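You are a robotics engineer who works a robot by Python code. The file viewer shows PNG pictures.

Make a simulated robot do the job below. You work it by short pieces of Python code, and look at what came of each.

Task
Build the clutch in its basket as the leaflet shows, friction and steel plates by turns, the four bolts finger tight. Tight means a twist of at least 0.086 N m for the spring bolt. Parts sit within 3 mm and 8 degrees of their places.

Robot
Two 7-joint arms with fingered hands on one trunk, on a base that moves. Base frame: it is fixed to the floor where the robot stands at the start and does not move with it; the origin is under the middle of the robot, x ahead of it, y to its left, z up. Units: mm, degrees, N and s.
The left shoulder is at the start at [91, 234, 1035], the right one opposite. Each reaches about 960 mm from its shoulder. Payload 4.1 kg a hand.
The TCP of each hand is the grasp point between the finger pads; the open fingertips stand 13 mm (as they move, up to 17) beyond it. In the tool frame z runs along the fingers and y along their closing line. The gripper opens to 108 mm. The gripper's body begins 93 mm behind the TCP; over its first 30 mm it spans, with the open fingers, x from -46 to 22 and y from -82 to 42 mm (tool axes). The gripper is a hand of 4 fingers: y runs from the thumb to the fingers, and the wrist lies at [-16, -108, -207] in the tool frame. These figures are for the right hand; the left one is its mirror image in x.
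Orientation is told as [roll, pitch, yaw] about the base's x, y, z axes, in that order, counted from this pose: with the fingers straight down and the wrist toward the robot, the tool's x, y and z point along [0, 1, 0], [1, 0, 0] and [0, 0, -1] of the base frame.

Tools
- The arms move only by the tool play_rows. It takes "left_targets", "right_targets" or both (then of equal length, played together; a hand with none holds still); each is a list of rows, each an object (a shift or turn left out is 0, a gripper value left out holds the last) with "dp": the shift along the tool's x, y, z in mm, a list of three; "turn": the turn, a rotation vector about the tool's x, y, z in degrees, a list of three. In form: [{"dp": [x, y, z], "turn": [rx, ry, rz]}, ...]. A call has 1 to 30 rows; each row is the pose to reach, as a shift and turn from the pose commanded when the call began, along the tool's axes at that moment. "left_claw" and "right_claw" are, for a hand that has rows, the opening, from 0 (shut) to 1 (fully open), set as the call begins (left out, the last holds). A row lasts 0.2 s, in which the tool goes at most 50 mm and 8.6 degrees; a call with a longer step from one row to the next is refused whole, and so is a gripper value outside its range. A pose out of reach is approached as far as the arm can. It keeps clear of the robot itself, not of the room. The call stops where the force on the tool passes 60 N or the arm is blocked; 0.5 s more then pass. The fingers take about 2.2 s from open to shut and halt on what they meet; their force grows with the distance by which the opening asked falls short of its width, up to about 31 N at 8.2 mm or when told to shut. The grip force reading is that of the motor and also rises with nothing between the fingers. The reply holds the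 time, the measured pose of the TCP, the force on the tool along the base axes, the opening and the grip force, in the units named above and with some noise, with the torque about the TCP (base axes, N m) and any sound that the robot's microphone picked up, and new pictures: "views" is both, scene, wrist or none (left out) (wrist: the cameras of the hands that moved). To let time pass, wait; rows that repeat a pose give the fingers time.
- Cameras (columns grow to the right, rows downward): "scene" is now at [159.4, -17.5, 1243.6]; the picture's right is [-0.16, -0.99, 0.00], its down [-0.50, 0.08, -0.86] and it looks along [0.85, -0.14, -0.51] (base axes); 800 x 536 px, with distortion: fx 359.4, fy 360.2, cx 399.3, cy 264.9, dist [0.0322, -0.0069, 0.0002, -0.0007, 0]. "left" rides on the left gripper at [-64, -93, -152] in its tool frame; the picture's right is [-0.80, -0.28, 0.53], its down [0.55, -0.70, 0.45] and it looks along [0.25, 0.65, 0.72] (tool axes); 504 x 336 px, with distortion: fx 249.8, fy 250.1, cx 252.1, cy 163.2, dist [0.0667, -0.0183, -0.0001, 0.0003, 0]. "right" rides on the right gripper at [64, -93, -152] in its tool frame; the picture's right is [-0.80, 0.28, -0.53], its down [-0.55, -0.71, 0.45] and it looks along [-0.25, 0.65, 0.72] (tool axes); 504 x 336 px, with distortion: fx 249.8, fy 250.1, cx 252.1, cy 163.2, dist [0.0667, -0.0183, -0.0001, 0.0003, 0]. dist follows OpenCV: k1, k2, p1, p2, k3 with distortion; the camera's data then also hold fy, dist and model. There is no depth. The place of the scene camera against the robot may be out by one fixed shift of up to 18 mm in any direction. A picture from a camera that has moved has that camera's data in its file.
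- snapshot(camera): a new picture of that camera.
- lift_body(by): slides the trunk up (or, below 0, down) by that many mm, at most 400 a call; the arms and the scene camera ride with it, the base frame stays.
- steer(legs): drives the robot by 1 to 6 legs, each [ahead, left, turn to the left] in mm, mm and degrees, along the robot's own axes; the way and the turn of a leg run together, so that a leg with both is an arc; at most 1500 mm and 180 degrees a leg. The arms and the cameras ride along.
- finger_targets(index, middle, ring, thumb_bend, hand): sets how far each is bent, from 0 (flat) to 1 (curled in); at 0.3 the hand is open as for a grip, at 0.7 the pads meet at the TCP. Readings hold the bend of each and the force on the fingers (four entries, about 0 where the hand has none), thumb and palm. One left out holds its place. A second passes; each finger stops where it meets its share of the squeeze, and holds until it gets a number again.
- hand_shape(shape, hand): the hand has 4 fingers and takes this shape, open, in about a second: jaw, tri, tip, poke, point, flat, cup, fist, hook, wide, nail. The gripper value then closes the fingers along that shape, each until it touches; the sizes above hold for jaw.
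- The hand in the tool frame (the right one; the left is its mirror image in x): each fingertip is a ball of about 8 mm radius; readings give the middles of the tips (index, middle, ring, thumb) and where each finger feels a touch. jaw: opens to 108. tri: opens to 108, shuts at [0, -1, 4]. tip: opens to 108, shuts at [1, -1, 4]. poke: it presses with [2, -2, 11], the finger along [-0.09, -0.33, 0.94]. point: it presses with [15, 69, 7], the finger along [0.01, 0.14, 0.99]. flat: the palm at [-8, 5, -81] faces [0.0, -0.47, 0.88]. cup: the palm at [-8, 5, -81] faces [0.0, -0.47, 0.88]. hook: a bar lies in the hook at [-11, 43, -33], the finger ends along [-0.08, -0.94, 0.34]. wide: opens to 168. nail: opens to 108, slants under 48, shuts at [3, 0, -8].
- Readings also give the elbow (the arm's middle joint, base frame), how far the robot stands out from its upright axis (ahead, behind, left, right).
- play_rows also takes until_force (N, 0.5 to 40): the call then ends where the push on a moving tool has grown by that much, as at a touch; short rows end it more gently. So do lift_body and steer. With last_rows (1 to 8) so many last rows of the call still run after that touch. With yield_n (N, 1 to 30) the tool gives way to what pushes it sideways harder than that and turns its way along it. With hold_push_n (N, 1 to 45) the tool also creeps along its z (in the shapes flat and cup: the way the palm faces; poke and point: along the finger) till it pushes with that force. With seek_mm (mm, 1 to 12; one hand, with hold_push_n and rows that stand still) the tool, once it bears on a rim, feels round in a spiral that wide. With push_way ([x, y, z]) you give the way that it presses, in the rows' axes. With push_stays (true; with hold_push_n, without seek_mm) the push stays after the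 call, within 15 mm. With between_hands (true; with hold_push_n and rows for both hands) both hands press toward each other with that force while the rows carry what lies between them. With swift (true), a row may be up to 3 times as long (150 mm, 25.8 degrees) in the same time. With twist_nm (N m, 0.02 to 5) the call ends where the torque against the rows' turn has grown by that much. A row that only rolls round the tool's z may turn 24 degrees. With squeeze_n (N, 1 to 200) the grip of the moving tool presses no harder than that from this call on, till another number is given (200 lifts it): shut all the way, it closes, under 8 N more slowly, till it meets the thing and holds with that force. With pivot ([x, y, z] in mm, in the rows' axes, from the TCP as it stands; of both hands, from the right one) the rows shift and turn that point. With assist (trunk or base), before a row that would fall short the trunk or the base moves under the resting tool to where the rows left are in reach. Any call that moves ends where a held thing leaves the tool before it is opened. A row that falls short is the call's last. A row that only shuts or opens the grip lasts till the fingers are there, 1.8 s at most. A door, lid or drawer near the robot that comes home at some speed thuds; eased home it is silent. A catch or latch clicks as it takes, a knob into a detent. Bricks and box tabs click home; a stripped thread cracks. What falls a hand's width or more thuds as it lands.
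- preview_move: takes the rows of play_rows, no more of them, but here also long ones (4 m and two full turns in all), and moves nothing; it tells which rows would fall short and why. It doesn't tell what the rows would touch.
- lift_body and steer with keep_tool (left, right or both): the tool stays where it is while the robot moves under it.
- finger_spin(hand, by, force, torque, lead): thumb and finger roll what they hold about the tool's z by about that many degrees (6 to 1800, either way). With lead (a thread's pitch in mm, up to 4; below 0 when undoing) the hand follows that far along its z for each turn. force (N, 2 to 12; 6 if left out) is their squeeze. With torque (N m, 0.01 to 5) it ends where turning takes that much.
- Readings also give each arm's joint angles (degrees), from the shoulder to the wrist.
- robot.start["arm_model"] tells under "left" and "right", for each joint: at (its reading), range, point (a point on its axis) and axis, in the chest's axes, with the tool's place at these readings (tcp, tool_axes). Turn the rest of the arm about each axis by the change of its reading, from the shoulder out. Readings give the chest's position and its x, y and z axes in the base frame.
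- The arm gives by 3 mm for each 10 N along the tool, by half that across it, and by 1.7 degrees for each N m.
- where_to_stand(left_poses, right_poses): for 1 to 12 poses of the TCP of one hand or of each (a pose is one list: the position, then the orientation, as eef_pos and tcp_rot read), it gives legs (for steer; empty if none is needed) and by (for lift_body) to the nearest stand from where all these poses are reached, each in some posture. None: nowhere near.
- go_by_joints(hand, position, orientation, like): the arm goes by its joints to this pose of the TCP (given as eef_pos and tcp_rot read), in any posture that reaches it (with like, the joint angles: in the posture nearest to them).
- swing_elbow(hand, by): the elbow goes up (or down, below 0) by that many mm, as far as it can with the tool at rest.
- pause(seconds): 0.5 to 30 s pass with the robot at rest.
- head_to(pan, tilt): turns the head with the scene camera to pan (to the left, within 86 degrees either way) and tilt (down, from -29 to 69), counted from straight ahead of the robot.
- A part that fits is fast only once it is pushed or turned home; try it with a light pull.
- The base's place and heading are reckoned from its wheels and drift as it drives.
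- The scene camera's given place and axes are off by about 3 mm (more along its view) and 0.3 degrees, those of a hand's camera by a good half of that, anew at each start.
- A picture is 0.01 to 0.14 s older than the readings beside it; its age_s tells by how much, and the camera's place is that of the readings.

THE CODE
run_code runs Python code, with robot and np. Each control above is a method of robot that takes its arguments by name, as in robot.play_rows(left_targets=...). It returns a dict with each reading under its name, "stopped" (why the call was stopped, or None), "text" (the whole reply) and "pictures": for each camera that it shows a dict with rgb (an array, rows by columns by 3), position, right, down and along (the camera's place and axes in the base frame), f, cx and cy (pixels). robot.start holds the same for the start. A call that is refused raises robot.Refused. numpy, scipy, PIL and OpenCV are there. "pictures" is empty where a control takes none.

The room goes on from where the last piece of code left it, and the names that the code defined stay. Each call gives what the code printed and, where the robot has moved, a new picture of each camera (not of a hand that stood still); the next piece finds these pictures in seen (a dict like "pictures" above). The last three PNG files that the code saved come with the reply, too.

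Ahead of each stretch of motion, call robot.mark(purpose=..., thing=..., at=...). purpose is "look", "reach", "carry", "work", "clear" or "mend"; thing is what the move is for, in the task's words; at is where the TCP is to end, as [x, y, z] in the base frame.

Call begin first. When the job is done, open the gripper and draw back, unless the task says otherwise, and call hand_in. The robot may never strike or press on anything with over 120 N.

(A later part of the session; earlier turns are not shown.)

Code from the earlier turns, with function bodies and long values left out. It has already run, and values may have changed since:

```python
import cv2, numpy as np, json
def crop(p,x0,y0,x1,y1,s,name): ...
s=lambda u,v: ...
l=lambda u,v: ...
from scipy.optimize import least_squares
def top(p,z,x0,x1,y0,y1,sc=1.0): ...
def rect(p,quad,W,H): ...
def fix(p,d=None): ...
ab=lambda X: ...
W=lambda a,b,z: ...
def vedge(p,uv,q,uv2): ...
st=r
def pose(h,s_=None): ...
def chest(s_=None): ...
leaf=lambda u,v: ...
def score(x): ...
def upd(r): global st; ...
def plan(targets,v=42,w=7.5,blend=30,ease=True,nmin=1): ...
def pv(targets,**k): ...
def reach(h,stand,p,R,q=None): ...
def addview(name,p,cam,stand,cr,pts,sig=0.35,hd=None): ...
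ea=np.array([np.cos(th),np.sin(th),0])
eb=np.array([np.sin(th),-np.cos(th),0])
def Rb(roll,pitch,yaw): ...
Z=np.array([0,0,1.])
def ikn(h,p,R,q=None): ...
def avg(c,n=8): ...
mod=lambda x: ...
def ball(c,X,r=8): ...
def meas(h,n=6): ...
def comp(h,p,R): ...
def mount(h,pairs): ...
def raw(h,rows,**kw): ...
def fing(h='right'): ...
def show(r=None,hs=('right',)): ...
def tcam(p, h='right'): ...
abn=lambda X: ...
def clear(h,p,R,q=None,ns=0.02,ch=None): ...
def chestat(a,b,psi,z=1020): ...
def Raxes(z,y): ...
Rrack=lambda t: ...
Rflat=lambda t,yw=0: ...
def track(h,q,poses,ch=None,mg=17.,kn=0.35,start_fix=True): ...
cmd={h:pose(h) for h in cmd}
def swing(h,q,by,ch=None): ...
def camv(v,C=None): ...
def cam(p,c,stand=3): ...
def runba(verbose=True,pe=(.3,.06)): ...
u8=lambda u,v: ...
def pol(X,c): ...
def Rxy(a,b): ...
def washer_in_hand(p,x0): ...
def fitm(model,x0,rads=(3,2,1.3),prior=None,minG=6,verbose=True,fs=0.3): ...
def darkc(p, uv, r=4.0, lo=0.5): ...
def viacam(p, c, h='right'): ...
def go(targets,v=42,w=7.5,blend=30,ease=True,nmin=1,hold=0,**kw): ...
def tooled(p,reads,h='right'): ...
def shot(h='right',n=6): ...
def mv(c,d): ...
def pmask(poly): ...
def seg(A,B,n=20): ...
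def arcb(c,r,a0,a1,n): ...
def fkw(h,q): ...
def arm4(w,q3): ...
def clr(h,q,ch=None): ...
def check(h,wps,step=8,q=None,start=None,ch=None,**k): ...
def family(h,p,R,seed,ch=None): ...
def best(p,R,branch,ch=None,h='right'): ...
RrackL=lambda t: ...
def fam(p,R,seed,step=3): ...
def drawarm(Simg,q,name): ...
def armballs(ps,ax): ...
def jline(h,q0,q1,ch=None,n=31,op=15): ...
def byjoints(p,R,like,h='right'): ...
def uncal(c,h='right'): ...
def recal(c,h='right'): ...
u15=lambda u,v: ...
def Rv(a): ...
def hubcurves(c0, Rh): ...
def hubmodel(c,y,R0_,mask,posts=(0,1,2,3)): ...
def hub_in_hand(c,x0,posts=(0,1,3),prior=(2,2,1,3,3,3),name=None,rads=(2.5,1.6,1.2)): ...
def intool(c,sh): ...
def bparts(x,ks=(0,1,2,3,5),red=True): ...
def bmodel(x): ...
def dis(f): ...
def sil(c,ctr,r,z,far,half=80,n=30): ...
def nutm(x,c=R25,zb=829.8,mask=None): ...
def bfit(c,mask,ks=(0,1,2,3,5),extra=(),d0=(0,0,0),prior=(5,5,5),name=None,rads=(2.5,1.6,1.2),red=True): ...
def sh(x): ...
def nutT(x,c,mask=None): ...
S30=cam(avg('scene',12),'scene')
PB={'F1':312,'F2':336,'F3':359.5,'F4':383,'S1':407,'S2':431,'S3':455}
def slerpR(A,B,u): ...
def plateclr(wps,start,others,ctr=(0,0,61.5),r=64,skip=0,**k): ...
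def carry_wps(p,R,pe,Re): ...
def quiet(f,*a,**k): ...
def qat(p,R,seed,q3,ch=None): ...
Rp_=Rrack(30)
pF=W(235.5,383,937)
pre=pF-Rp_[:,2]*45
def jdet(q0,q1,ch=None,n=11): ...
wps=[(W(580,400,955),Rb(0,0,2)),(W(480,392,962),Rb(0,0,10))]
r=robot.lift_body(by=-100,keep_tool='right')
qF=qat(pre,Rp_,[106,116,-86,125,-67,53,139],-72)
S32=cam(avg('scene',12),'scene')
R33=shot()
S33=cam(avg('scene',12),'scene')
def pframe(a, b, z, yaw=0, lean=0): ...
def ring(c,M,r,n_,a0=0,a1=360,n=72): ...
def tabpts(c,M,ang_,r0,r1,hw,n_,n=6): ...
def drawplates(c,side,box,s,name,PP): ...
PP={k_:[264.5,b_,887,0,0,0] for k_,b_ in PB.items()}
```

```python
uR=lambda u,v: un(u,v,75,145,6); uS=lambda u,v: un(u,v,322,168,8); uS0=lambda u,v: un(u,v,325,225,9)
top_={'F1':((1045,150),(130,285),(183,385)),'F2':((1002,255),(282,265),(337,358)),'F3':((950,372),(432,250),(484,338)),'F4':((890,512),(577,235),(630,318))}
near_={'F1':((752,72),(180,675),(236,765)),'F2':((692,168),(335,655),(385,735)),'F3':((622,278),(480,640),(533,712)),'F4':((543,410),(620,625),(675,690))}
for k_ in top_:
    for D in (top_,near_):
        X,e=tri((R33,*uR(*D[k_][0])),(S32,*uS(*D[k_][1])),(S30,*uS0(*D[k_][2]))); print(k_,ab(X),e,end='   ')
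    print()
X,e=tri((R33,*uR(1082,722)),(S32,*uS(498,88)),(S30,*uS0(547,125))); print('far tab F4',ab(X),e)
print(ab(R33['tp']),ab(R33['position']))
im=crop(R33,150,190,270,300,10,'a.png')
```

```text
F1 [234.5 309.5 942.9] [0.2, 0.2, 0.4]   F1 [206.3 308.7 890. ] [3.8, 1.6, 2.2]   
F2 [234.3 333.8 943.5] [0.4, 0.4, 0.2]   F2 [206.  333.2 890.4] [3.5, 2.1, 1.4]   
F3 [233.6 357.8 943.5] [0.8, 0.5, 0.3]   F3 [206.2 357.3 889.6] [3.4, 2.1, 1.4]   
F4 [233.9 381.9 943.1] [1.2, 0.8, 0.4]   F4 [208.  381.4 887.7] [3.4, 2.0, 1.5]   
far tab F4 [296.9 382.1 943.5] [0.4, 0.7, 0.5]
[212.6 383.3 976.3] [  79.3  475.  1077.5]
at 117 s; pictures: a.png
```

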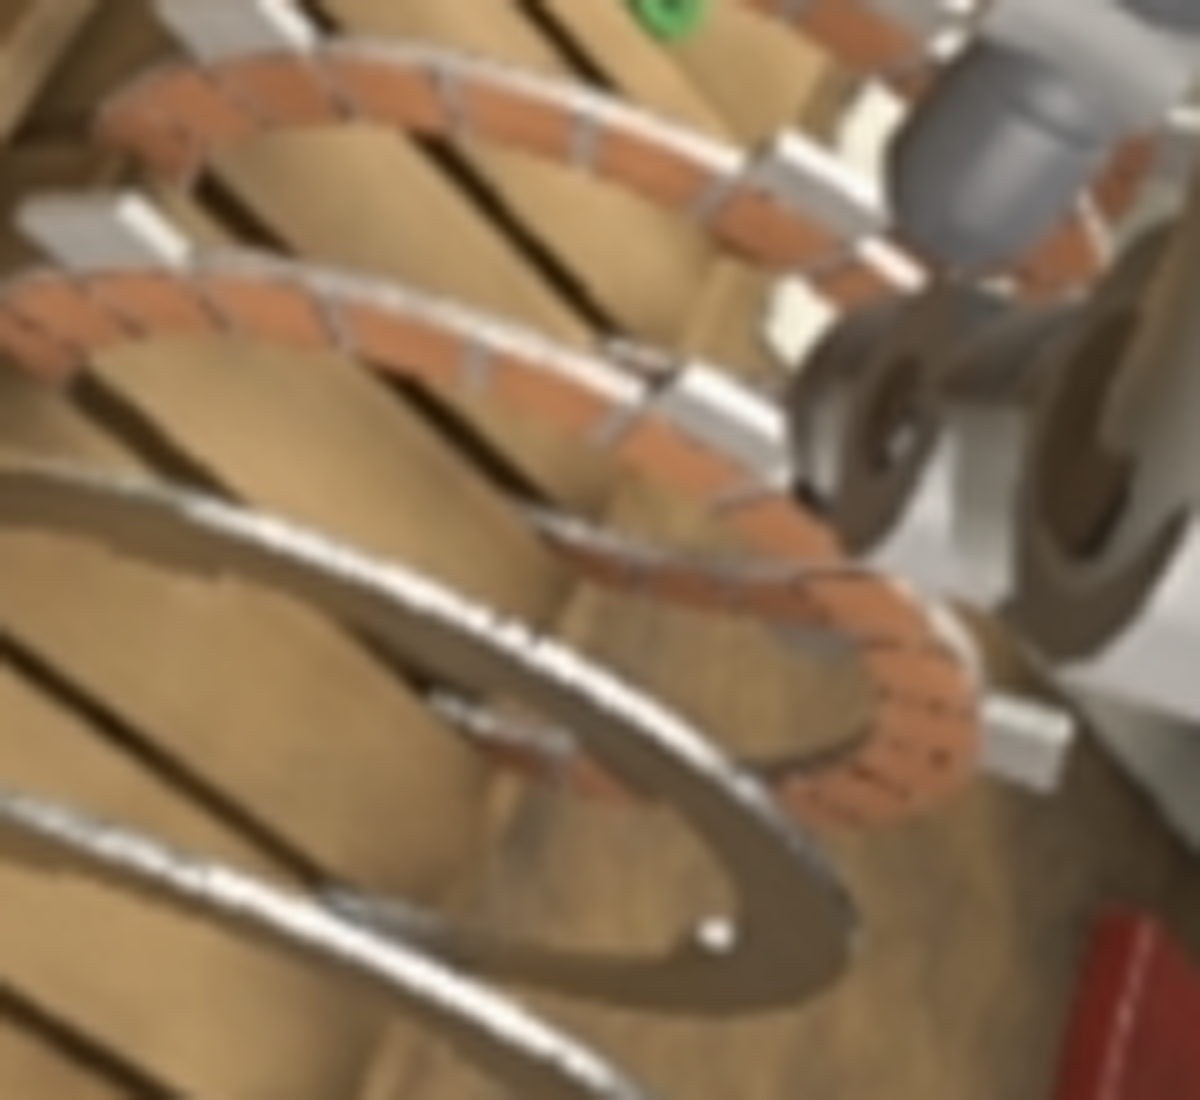

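```python
GE={'F':dict(ro=55.5,ri=45.5,t=3.2,rt=63.,hw=7.5),'S':dict(ro=55.5,ri=45.,t=2.)}
def pcurves(kind,ctr,M,rot,campos,g=None):
    g=g or GE[kind]; loc=M.T@(campos-ctr); s_=np.sign(loc[2]); h_=s_*g['t']/2
    t=np.radians(np.arange(0,360,3.)); U=np.c_[np.cos(t),np.sin(t),0*t]; N=np.array([0,0,1.])
    facing=(U[:,:2]@loc[:2])
    out=[]
    # outer silhouette, face/rim edge, inner silhouette
    no=facing>g['ro']; ni=facing>g['ri']
    notab=np.ones(len(t),bool)
    if kind=='F': notab=np.abs((np.degrees(t)-rot+30)%60-30)>11.5
    out.append((ctr+(U*g['ro']+N*h_)@M.T,notab))
    out.append((ctr+(U*g['ro']-N*h_)@M.T,notab&(facing>g['ro']+25)))
    out.append((ctr+(U*g['ri']+N*h_)@M.T,ni|(facing<g['ri']-25)))
    out.append((ctr+(U*g['ri']-N*h_)@M.T,facing<g['ri']-25))
    if kind=='F':
        for j in range(6):
            an=rot+60*j; u=np.array([np.cos(np.radians(an)),np.sin(np.radians(an)),0]); v=np.array([-u[1],u[0],0])
            for sgn in (1,-1):
                A=tabpts(ctr,M,an,g['ro']+1,g['rt'],g['hw'],sgn*h_)
                for q,nv,lim in zip(A,(v,u,-v),(g['hw'],g['rt'],g['hw'])):
                    out.append((q,np.full(len(q),sgn>0 or nv@loc>lim+25)))
    return out
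def occl(X,campos,discs,boxes=()):
    vis=np.ones(len(X),bool); D=campos-X
    for kind,ctr,M,rot in discs:
        g=GE[kind]
        for off in (-g['t']/2-.8,g['t']/2+.8):
            n=M[:,2]; u=((ctr+off*n-X)@n)/(D@n); Q=(X+u[:,None]*D-ctr)@M; rr=np.hypot(Q[:,0],Q[:,1]); an=np.degrees(np.arctan2(Q[:,1],Q[:,0]))
            hit=(rr>g['ri']-3)&(rr<g['ro']+3)
            if kind=='F': hit|=(rr>g['ri'])&(rr<g['rt']+3)&(np.abs((an-rot+30)%60-30)<10)
            vis&=~(hit&(u>0)&(u<1))
    for lo,hi in boxes:
        A=abn(X);Cc=abn(campos[None])[0];d=Cc-A
        t1=(np.array(lo)-A)/d;t2=(np.array(hi)-A)/d;tn=np.minimum(t1,t2).max(1);tf=np.maximum(t1,t2).min(1)
        vis&=~((tn<tf)&(tf>0))
    return vis
def fitv(model,x0,rads=(2,1.3,1.0),prior=None,minG=5,fs=0.25,verbose=True):
    """model(x)->list of (cam,pts,vis(bool),mask)"""
    x=np.array(x0,float)
    for rad in rads:
        Mx=model(x,True); E=[]
        for m in Mx:
            e,n,ok=edges(m[0],m[1],tang(m[1]),rad,minG,None,m[3]); E.append((e,n,ok&m[2]))
        def f(y):
            o=[((proj(m[0],m[1][ok])-e[ok])*n[ok]).sum(1) for m,(e,n,ok) in zip(model(y,False),E) if ok.any()]
            return np.concatenate(o+([fs*(y-x0)/np.array(prior)] if prior is not None else []))
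        so=least_squares(f,x,loss='cauchy',f_scale=fs,max_nfev=25);x=so.x
    r=so.fun;sd=np.sqrt(np.diag(np.linalg.pinv(so.jac.T@so.jac)))*max(np.median(np.abs(r))*1.5,0.1)*2
    if verbose: print('fit',np.round(x,2).tolist(),'sd',np.round(sd,2).tolist(),'n',sum(int(e[2].sum()) for e in E),'med',round(float(np.median(np.abs(r))),2))
    return x
HP=pmask([(224,228),(236,216),(236,200),(268,158),(310,118),(330,95),(504,150),(504,336),(440,336),(365,232),(312,262),(300,274),(250,260),(228,246)])
PP={'F1':[265.4,309.6,888.7,0,0,0],'F2':[265.4,333.7,888.7,0,0,0],'F3':[265.4,357.8,888.7,0,0,0],'F4':[265.4,382,888.7,0,0,0],
    'S1':[253,405.5,886,0,0,0],'S2':[253,429.5,886,0,0,0],'S3':[253,453.5,886,0,0,0]}
RBOX=[((219,296,820),(312,468,861)),((203,296,820),(208,468,850))]
def disc(k_,x=None):
    x=PP[k_] if x is None else x; return (k_[0],*pframe(*x[:5]),x[5])
def rackmodel(k_,views,free_geo=False):
    def m(x,vis):
        g=dict(GE[k_[0]])
        if free_geo:
            for i,n_ in enumerate(g): g[n_]=x[6+i]
        d=disc(k_,x); out=[]
        for c,mask in views:
            for X,ok in pcurves(*d,np.array(c['position']),g):
                if vis: ok=ok&occl(X,np.array(c['position']),[disc(o) for o in PP if o!=k_],RBOX)
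                out.append((c,X,ok,mask))
        return out
    return m
def drawv(Mx,c,box,s,name):
    overlay(c,[np.concatenate([m[1][m[2]] for m in M_ if m[0] is c]) for M_ in Mx],box=box,s=s,name=name)
drawv([rackmodel(k_,[(R33,HP)])(PP[k_],True) for k_ in PP],R33,(75,145,270,336),6,'a.png')
drawv([rackmodel(k_,[(S32,None)])(PP[k_],True) for k_ in PP],S32,(322,168,462,290),8,'b.png')
```

```text
at 117 s; pictures: a.png, b.png
```

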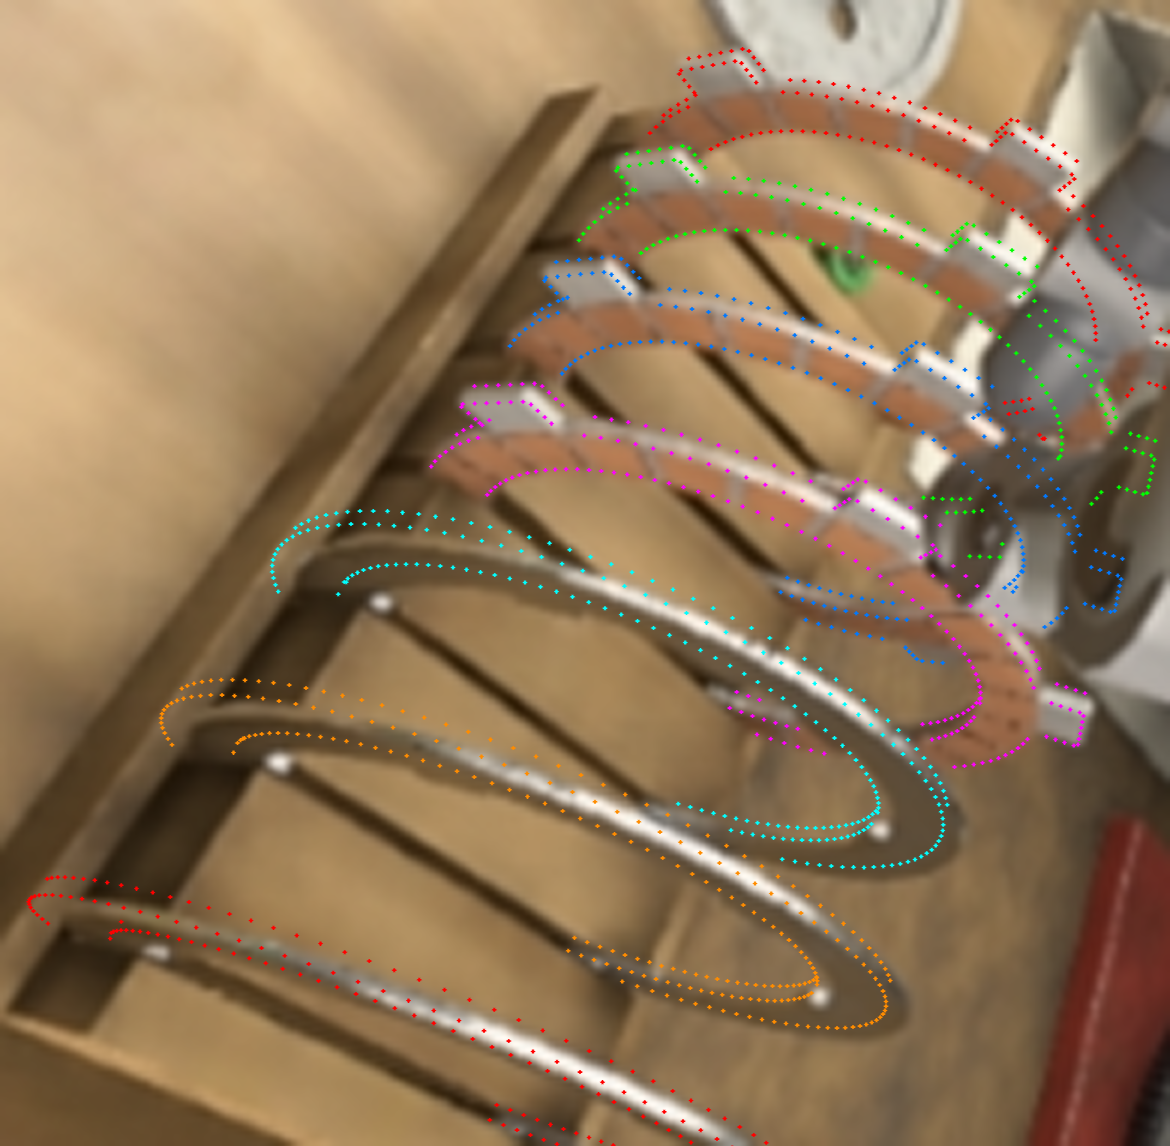

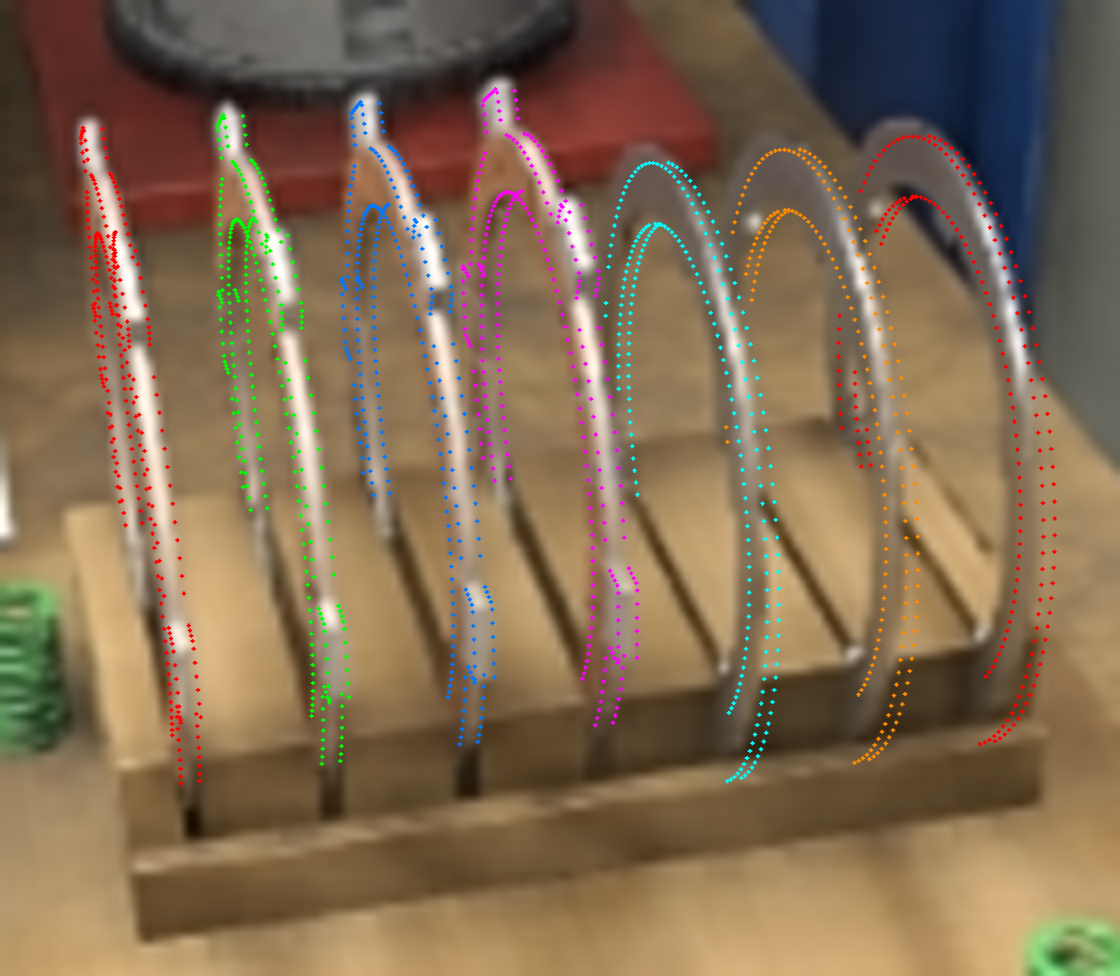

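```python
for k_ in ('S1','S2','S3'): PP[k_][0]=258; PP[k_][2]=886; PP[k_][1]+=0.2
VW=[(R33,HP),(S32,None),(S30,None)]
for k_ in ('F4','F3'):
    x=fitv(rackmodel(k_,VW[:2],True),PP[k_]+list(GE['F'].values()),prior=[2,2,2,2,2,2,2,2,1,2,2],rads=(1.3,1.0)); PP[k_]=list(x[:6])
xF=x
for k_ in ('S1','S2'):
    x=fitv(rackmodel(k_,VW[:2],True),PP[k_]+list(GE['S'].values()),prior=[3,2,3,1,2,2,2,2,0.5],rads=(2,1.3,1.0)); PP[k_]=list(x[:6])
drawv([rackmodel(k_,[(R33,HP)])(PP[k_],True) for k_ in PP],R33,(75,145,270,336),6,'a.png')
def unroll(c,ctr,M,off,s=5,R_=70):
    g=np.arange(-R_,R_,1/s); U,V=np.meshgrid(g,-g); X=ctr+np.c_[U.ravel(),V.ravel(),off+0*U.ravel()]@M.T
    uv=proj(c,X).astype(np.float32).reshape(len(g),len(g),2)
    return cv2.remap(c['rgb'],uv[...,0],uv[...,1],cv2.INTER_CUBIC)
tile([unroll(R33,*disc('S1')[1:3],1),unroll(S30,*disc('S3')[1:3],-1)],'b.png')
```

```text
fit [266.81, 381.48, 887.49, 0.31, 0.11, 0.07, 56.19, 45.29, 2.59, 64.19, 7.02] sd [0.22, 0.11, 0.29, 0.1, 0.16, 0.3, 0.25, 0.21, 0.15, 0.3, 0.27] n 382 med 0.18
fit [266.75, 357.46, 887.74, 0.21, 0.03, 0.06, 56.26, 45.09, 2.52, 63.92, 7.03] sd [0.17, 0.07, 0.18, 0.07, 0.11, 0.2, 0.2, 0.15, 0.1, 0.25, 0.19] n 361 med 0.13
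fit [259.88, 405.08, 884.26, 0.21, 0.26, -0.0, 56.33, 45.13, 1.76] sd [0.24, 0.11, 0.27, 0.1, 0.16, 4.55, 0.19, 0.23, 0.13] n 370 med 0.19
fit [260.09, 429.3, 884.16, 0.18, 0.25, 0.0, 56.28, 45.35, 1.63] sd [0.34, 0.1, 0.34, 0.08, 0.13, 4.69, 0.23, 0.25, 0.12] n 365 med 0.2
at 117 s; pictures: a.png, b.png
```

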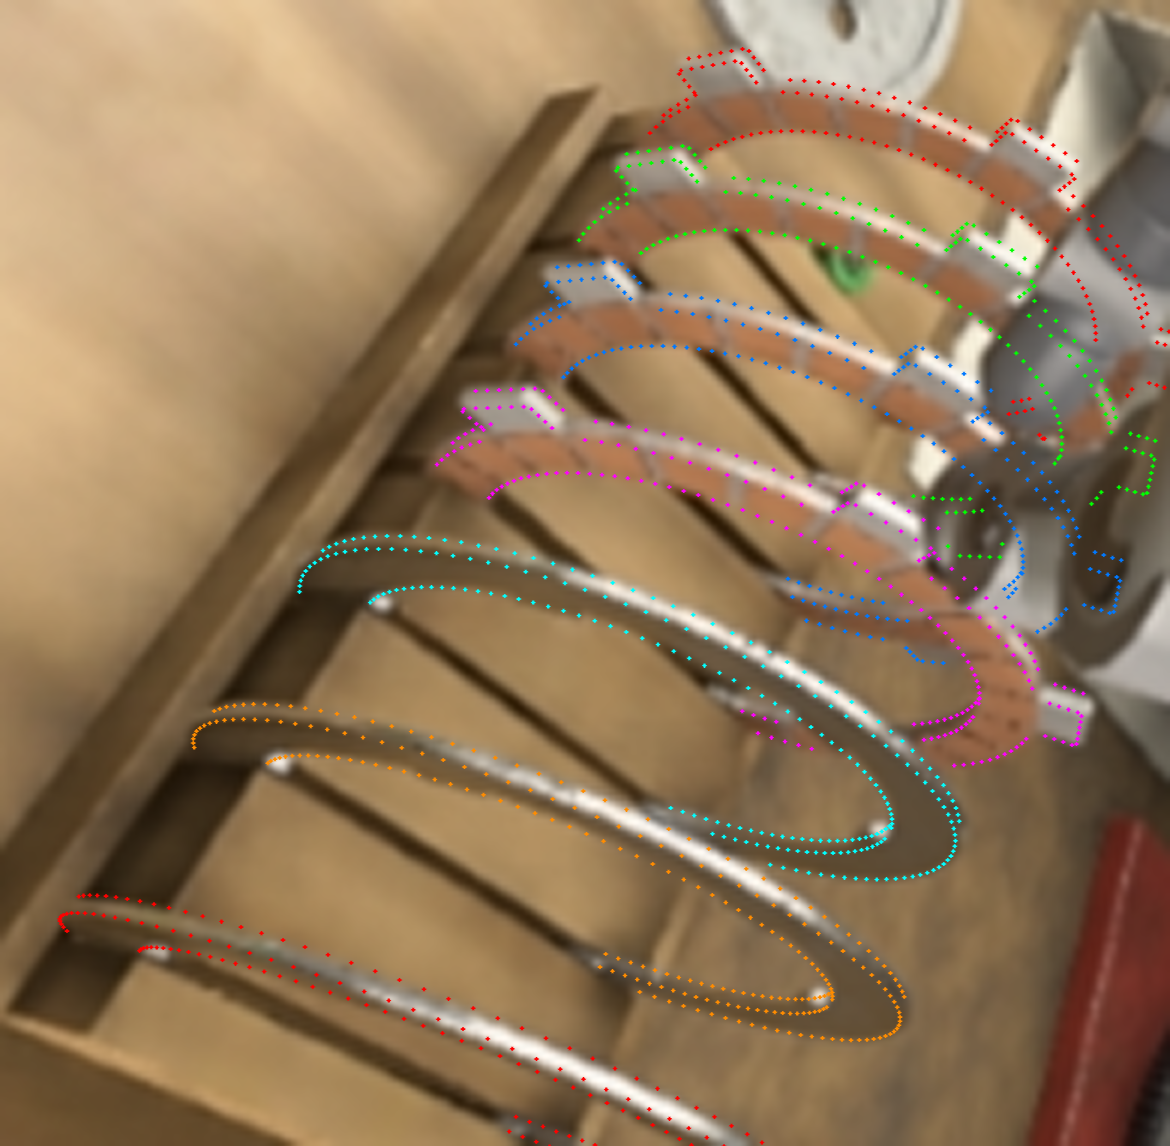

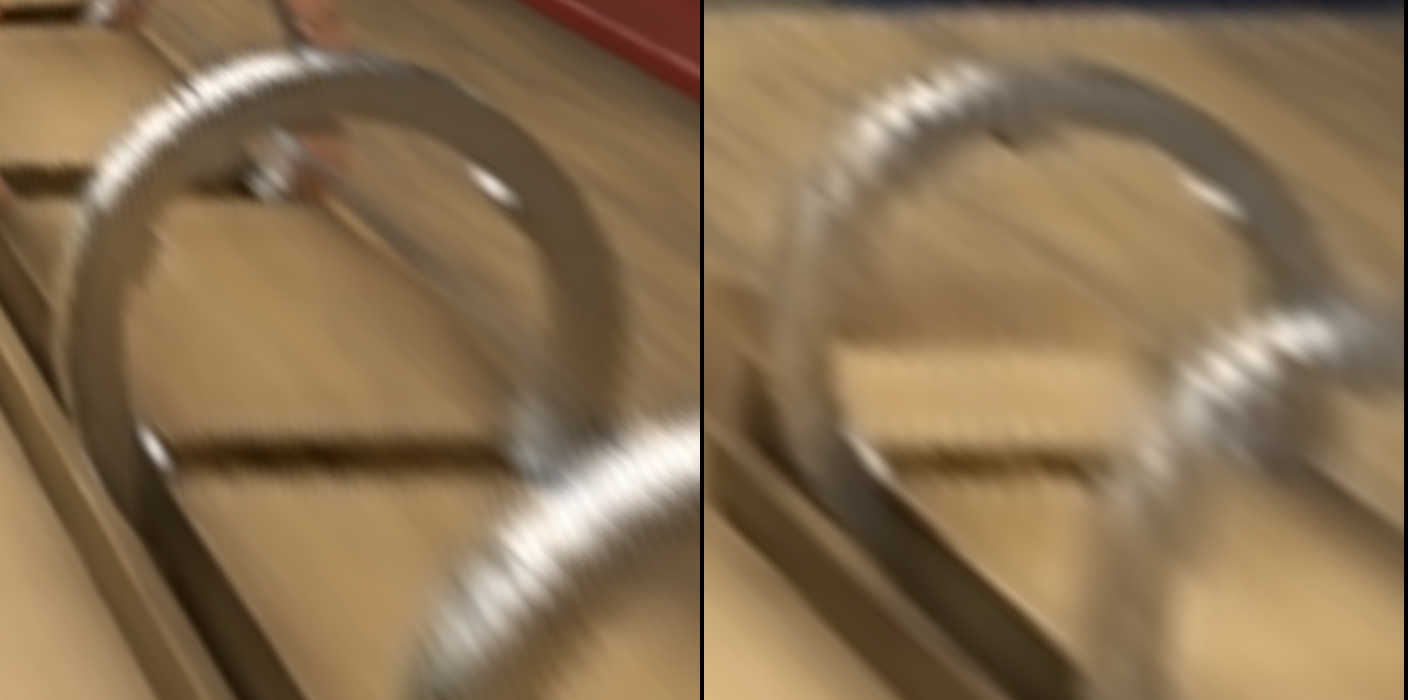

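```python
GE={'F':dict(ro=56.2,ri=45.2,t=2.55,rt=64.,hw=7.0),'S':dict(ro=56.3,ri=45.2,t=1.7)}
PP['F2']=[266.8,333.5,887.6,0.2,0,0];PP['F1']=[266.8,309.5,887.6,0.2,0,0];PP['S3']=[260,453.3,884.2,.2,.25,0]
for k_ in PP:
    if k_=='F4':
        for vw in ([(R33,HP)],[(S33,pmask([(0,0),(1,0),(1,1)]) if 0 else None)]):
            fitv(rackmodel(k_,vw),PP[k_],prior=[2,2,.3,.5,.5,1],rads=(1.3,1.0))
    x=fitv(rackmodel(k_,VW[:2]),PP[k_],prior=[2,2,2,1,1,1],rads=(1.3,1.0)); PP[k_]=list(x)
p_,R_=R33['tp'],R33['tR']
T=np.array(st['right_fingertips'])
cs=[ball(S33,p_+R_@T[0],8),ball(S33,p_+R_@T[3],9)]+[np.concatenate([m[1][m[2]] for m in rackmodel(k_,[(S33,None)])(PP[k_],True)]) for k_ in ('F3','F4','S1')]
overlay(S33,cs,box=(360,145,435,220),s=14,name='a.png')
overlay(R33,[ball(R33,p_+R_@T[0],8),ball(R33,p_+R_@T[3],9)],box=(210,180,290,260),s=12,name='b.png');
```

```text
fit [266.31, 309.28, 887.73, 0.07, -0.03, 0.19] sd [0.26, 0.14, 0.36, 0.15, 0.22, 0.46] n 354 med 0.21
fit [266.39, 333.38, 887.73, 0.21, -0.0, 0.07] sd [0.17, 0.1, 0.22, 0.1, 0.14, 0.3] n 354 med 0.17
fit [266.74, 357.44, 887.7, 0.23, 0.05, 0.05] sd [0.13, 0.07, 0.15, 0.07, 0.11, 0.22] n 357 med 0.14
fit [266.51, 381.61, 887.58, 0.29, 0.15, -0.01] sd [0.54, 0.29, 0.43, 0.13, 0.19, 0.37] n 169 med 0.15
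fit [269.2, 381.96, 887.7, 0.13, 0.02, 0.01] sd [2.47, 0.54, 1.06, 0.13, 0.2, 0.61] n 225 med 0.16
fit [266.89, 381.42, 887.55, 0.31, 0.2, 0.19] sd [0.2, 0.15, 0.19, 0.11, 0.21, 0.33] n 381 med 0.21
fit [259.88, 405.07, 884.26, 0.22, 0.28, -0.0] sd [0.19, 0.11, 0.21, 0.1, 0.17, 2.38] n 367 med 0.2
fit [260.09, 429.28, 884.16, 0.18, 0.23, 0.0] sd [0.23, 0.09, 0.25, 0.08, 0.13, 2.5] n 372 med 0.21
fit [260.72, 453.54, 884.79, 0.09, 0.41, 0.0] sd [0.3, 0.15, 0.27, 0.18, 0.14, 2.45] n 260 med 0.2
at 117 s; pictures: a.png, b.png
```

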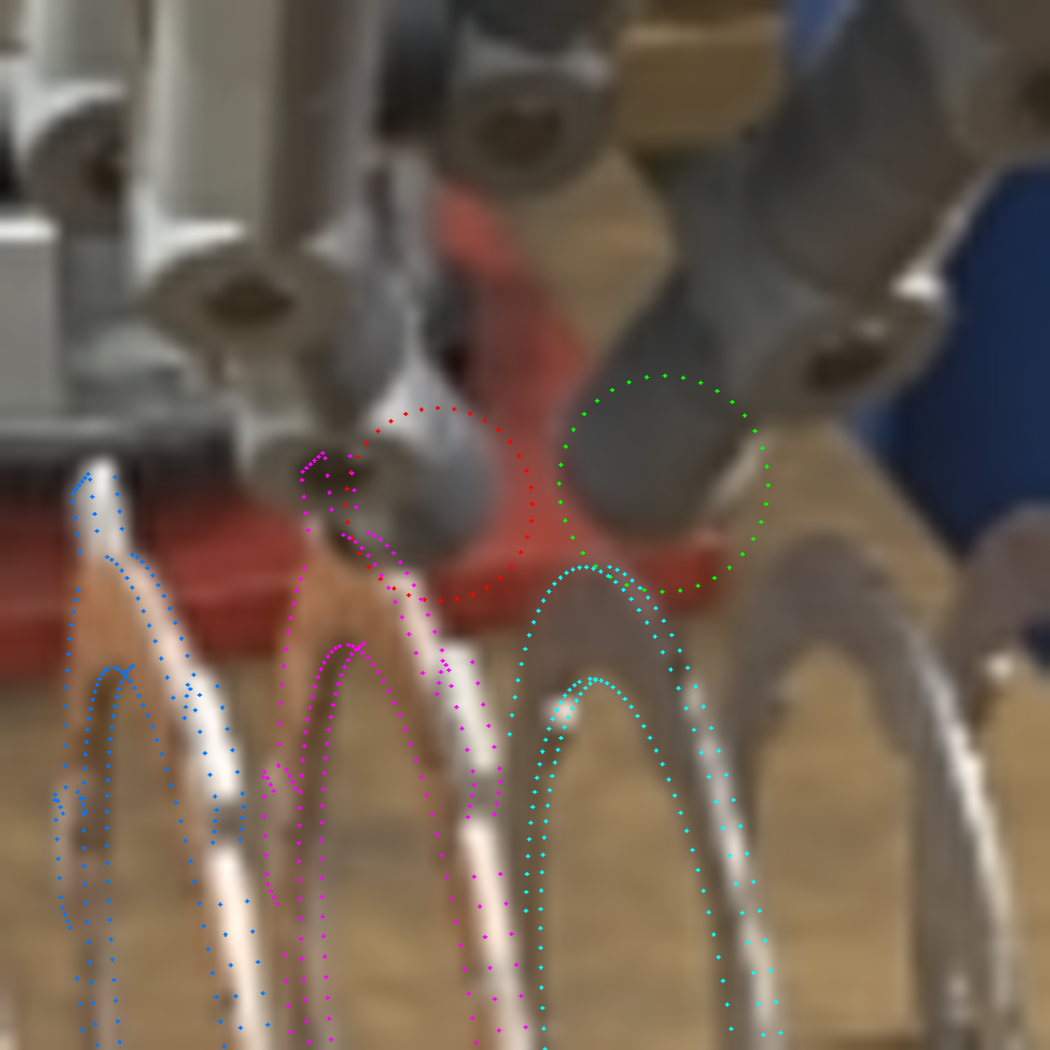

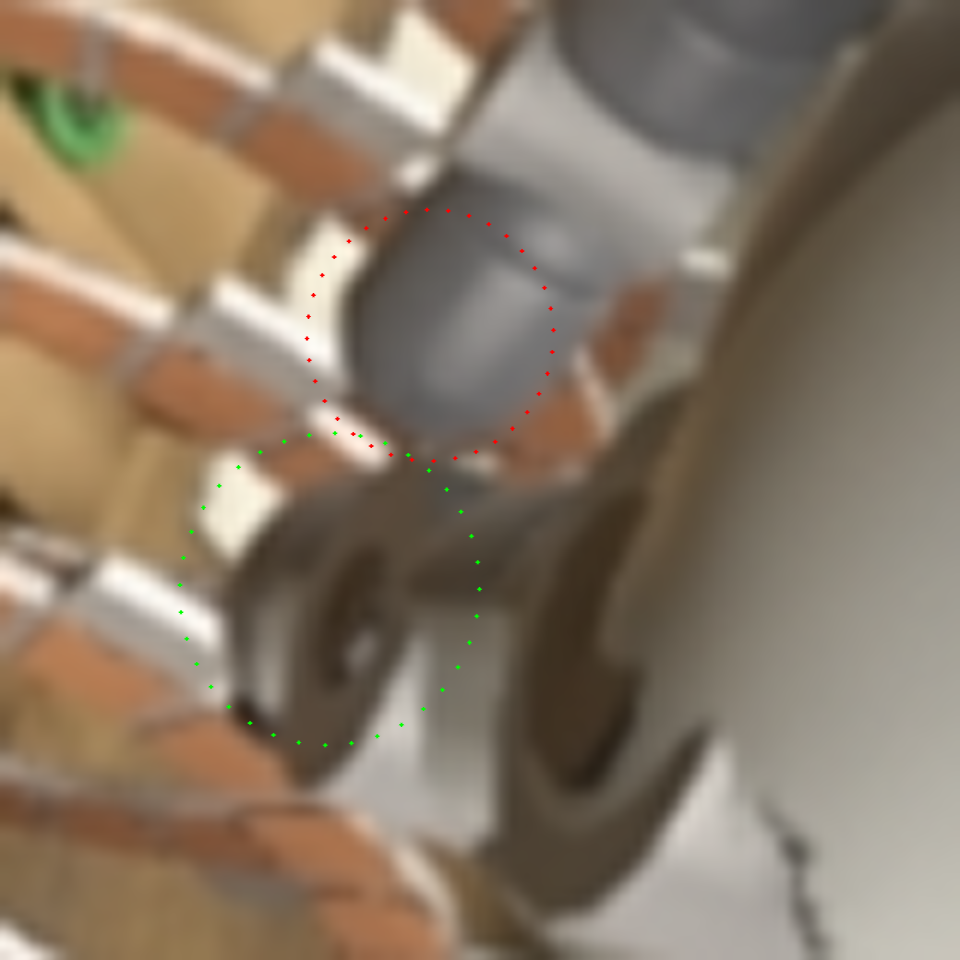

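```python
def tabgrip(k_,rt=62.,t=30,yo=1.2,xo=0.6):
    ctr,M=pframe(*PP[k_][:5]); R=Rrack(t)
    u=M@np.array([-np.sin(np.radians(t)),np.cos(np.radians(t)),0])
    return ctr+u*rt-R[:,1]*yo-R[:,0]*xo,R
off=cmd['right'][0]-R33['tp']; print(off)
pg,Rg=tabgrip('F4'); pg=pg+off; print(ab(pg))
go({'right':[(pg-Rg[:,2]*17,Rg)]},v=16)
go({'right':[(pg,Rg)]},v=4.5,ease=False,until_force=2.5)
show(); print(ab(cmd['right'][0]))
R34=shot(); S34=cam(avg('scene',8),'scene')
crop(R34,150,150,320,300,7,'a.png'); crop(S34,350,150,440,240,12,'b.png');
```

```text
[ 0.3  0.5 -0.3]
[236.9 382.7 941.3]
t 119.5 stopped None base [296.1, -261.2, 52.0] chest z 924.8
  right [848.7, -121.1, 942.1] [-30.1, -0.1, 114.0] ab [237.1 382.5 942.1] F [1.0, 0.0, 0.2] Fm None M [-0.03, -0.01, -0.01] w 7.4 0.1 ff [0.0, 0.0, 0.0, 0.0, 0.2, 0.1]
    tips [[1.1, 9.2, 3.9], [-10.2, -4.4, -51.3], [-27.7, -7.5, -59.9], [2.1, -10.3, 2.7]] touch None q [91.0, 117.1, -70.6, 124.6, -64.0, 52.2, 137.8] el [   5.9  787.8 1066.8]
  ["right joints allow a turn about the tool's z of: [20.0, -250.0]"]
[236.9 382.7 941.3]
at 119 s; pictures: scene, right, a.png, b.png
```

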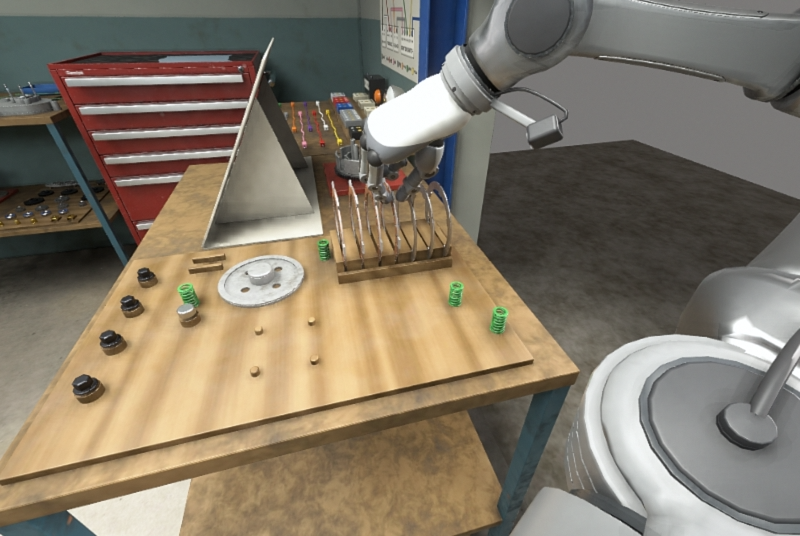

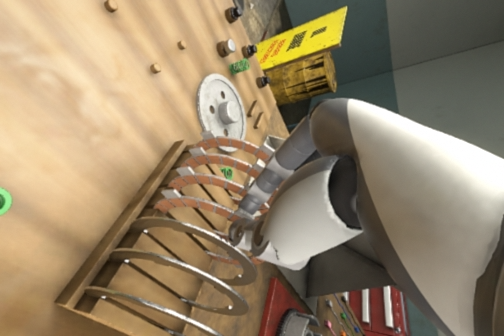

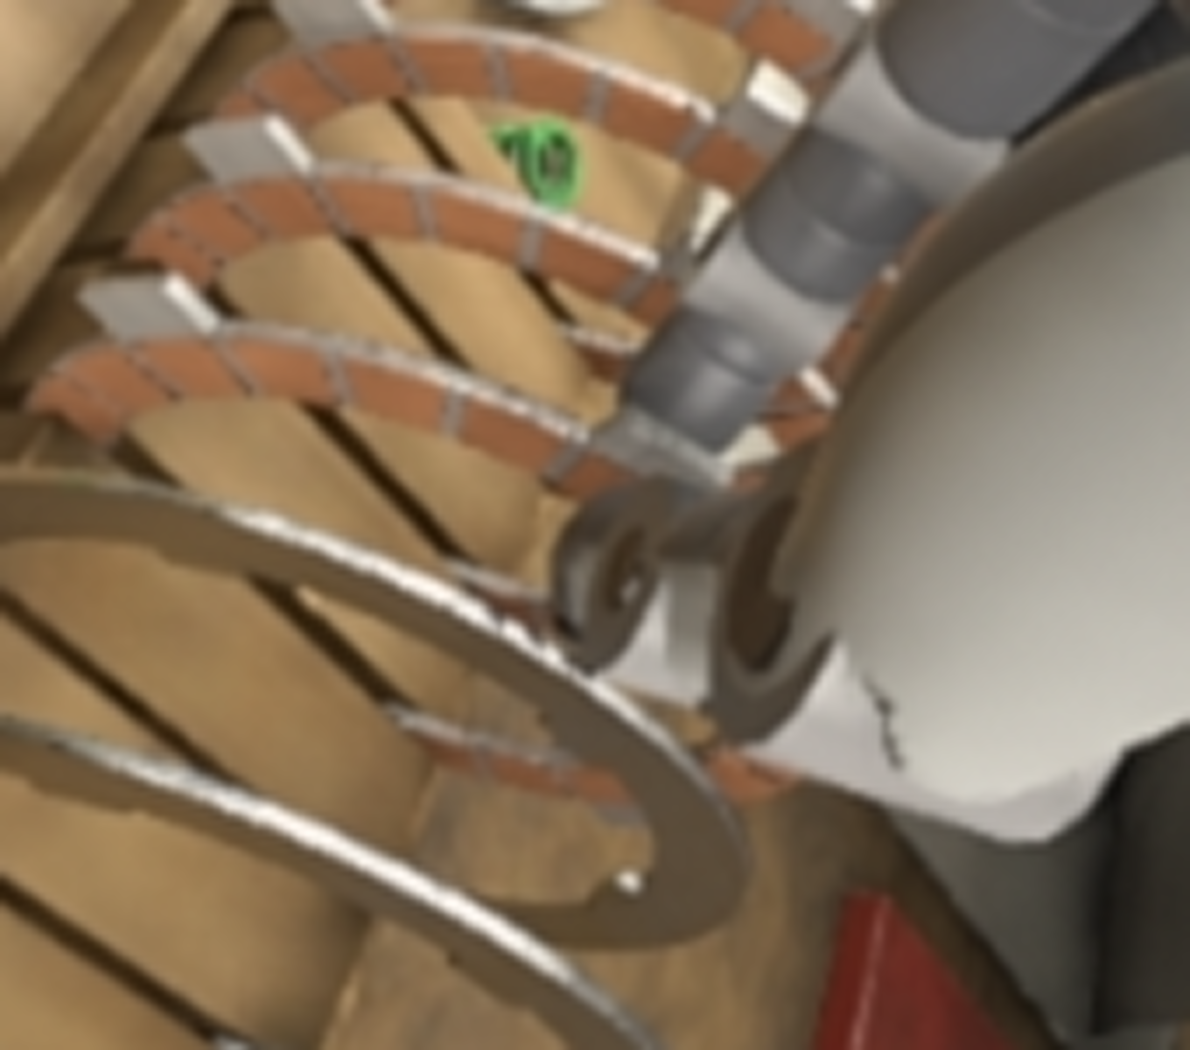

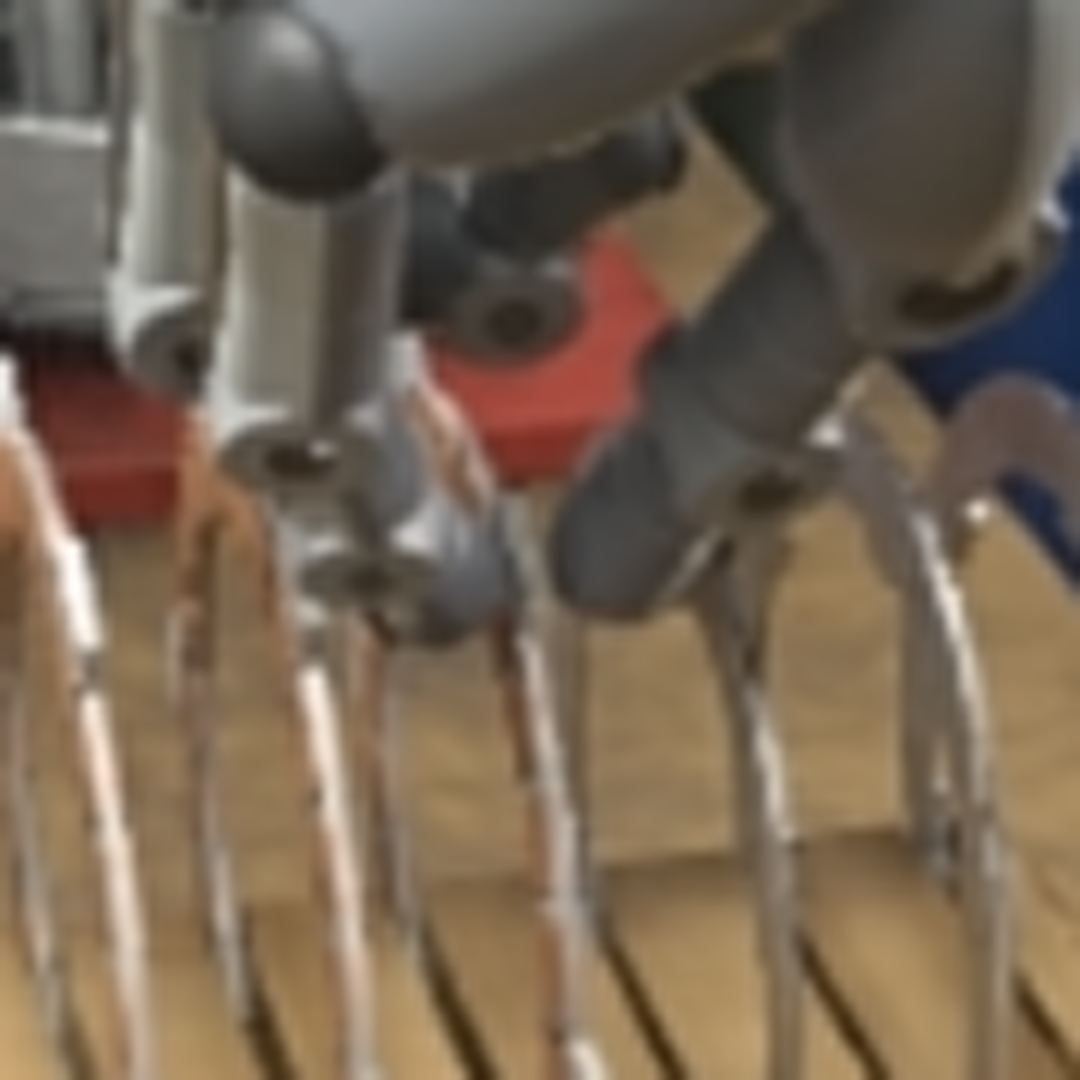

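```python
def plate_tool(k_,sh_,x=None):
    ctr,M=pframe(*(PP[k_] if x is None else x)[:5]); return sh_['tR'].T@(ctr-sh_['tp']), sh_['tR'].T@M
xx_={}
for k_ in ('F3','F4','S1','S2'):
    xx_[k_]=fitv(rackmodel(k_,[(R34,HP)]),PP[k_],prior=[2,2,.5,.5,1,1],rads=(1.3,1.0))
print(plate_tool('F4',R34,xx_['F4']))
tile([unroll(R34,*disc('S1',xx_['S1'])[1:3],.85),unroll(R34,*disc('S2',xx_['S2'])[1:3],.85)],'b.png')
p_,R_=R34['tp'],R34['tR']
g_=[p_+R_@np.array([0,y_,z_]) for y_ in (-10,0,10) for z_ in (-10,-5,0,5,10)]
overlay(S34,[np.array(g_),np.concatenate([m[1][m[2]] for m in rackmodel('F4',[(S34,None)])(xx_['F4'],True)])],box=(370,175,420,225),s=20,name='a.png');
```

```text
fit [265.88, 356.4, 887.16, 0.44, 0.06, -0.33] sd [0.73, 0.72, 1.29, 0.23, 0.5, 0.52] n 94 med 0.13
fit [266.32, 380.62, 887.57, 0.21, 0.3, 0.38] sd [0.38, 0.25, 0.48, 0.13, 0.23, 0.26] n 111 med 0.11
fit [259.74, 403.99, 883.39, 0.85, 1.67, -0.0] sd [0.82, 0.49, 1.05, 0.37, 0.59, 4.0] n 122 med 0.33
fit [260.27, 429.7, 884.07, 0.11, 0.48, 0.0] sd [1.09, 0.42, 1.59, 0.25, 0.36, 3.89] n 115 med 0.32
(array([ 0.9,  1.5, 61.2]), array([[-0.9, -0.5,  0. ],
       [ 0. , -0. , -1. ],
       [ 0.5, -0.9,  0. ]]))
at 119 s; pictures: b.png, a.png
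```

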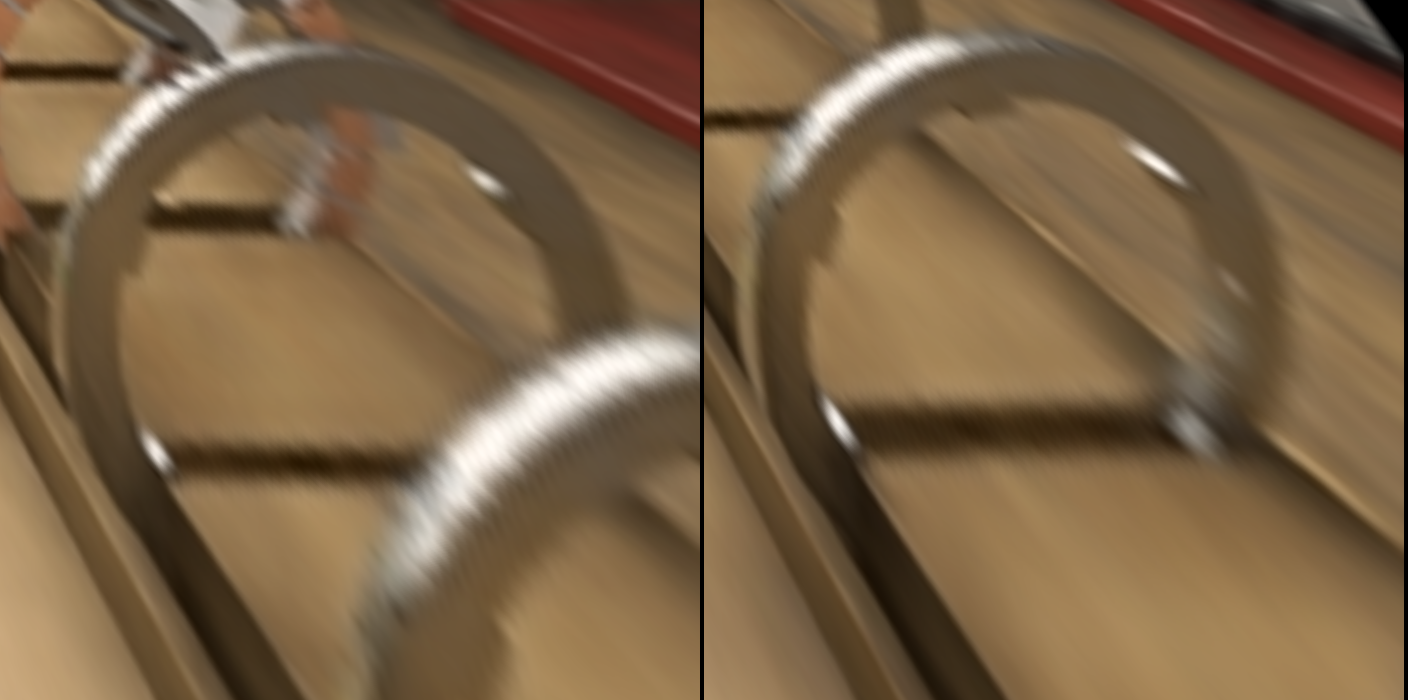

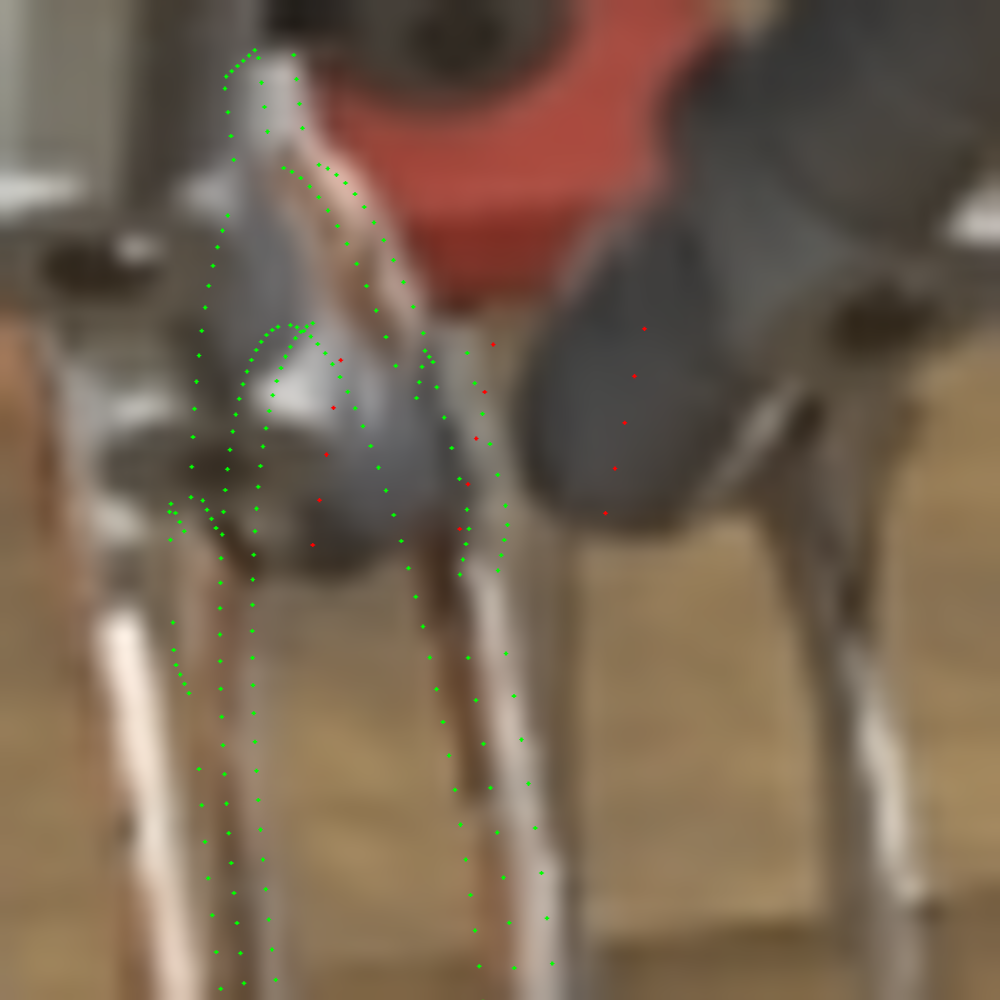

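```python
raw('right',[{'dp':[0.2,0.2,3]}],until_force=2.5)
print(st['stopped'],st['right_finger forces'])
raw('right',[{'dp':[0,0,0]}],right_claw=0.0,squeeze_n=16)
show()
R35=shot(); S35=cam(avg('scene',8),'scene')
x35=fitv(rackmodel('F4',[(R35,HP)]),xx_['F4'],prior=[2,2,.5,.5,1,1],rads=(1.3,1.0)); print(plate_tool('F4',R35,x35))
crop(R35,150,150,320,300,6,'a.png'); crop(S35,350,150,440,240,10,'b.png');
```

```text
None [0.1, 0.1, 0.1, 0.0, 0.1, 0.0]
t 121.1 stopped None base [296.1, -261.2, 52.0] chest z 924.8
  right [848.9, -120.3, 938.6] [-30.1, -0.1, 114.0] ab [237.6 381.9 938.6] F [0.1, -0.1, 0.6] Fm [-0.24, 0.15, 0.11] M [0.05, -0.02, 0.03] w 0.0 16.0 ff [13.9, 0.0, 0.1, 0.1, 13.6, 0.0]
    tips [[2.6, 5.1, 5.0], [-10.3, -4.1, -53.7], [-26.8, -7.3, -62.3], [2.0, -8.4, 2.9]] touch [[2.3, 0.9, 5.4], None, None, [1.4, -2.5, 2.6]] q [90.8, 117.0, -70.7, 124.7, -64.2, 51.9, 137.9] el [   2.1  786.2 1069.4]
  ["right joints allow a turn about the tool's z of: [20.0, -250.0]"]
fit [266.11, 380.45, 887.45, 0.4, 0.42, 0.21] sd [0.56, 0.37, 0.67, 0.19, 0.25, 0.4] n 109 med 0.12
(array([ 0.7,  0.5, 59.1]), array([[-0.9, -0.5,  0. ],
       [ 0. , -0. , -1. ],
       [ 0.5, -0.9,  0. ]]))
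at 121 s; pictures: scene, right, a.png, b.png
```

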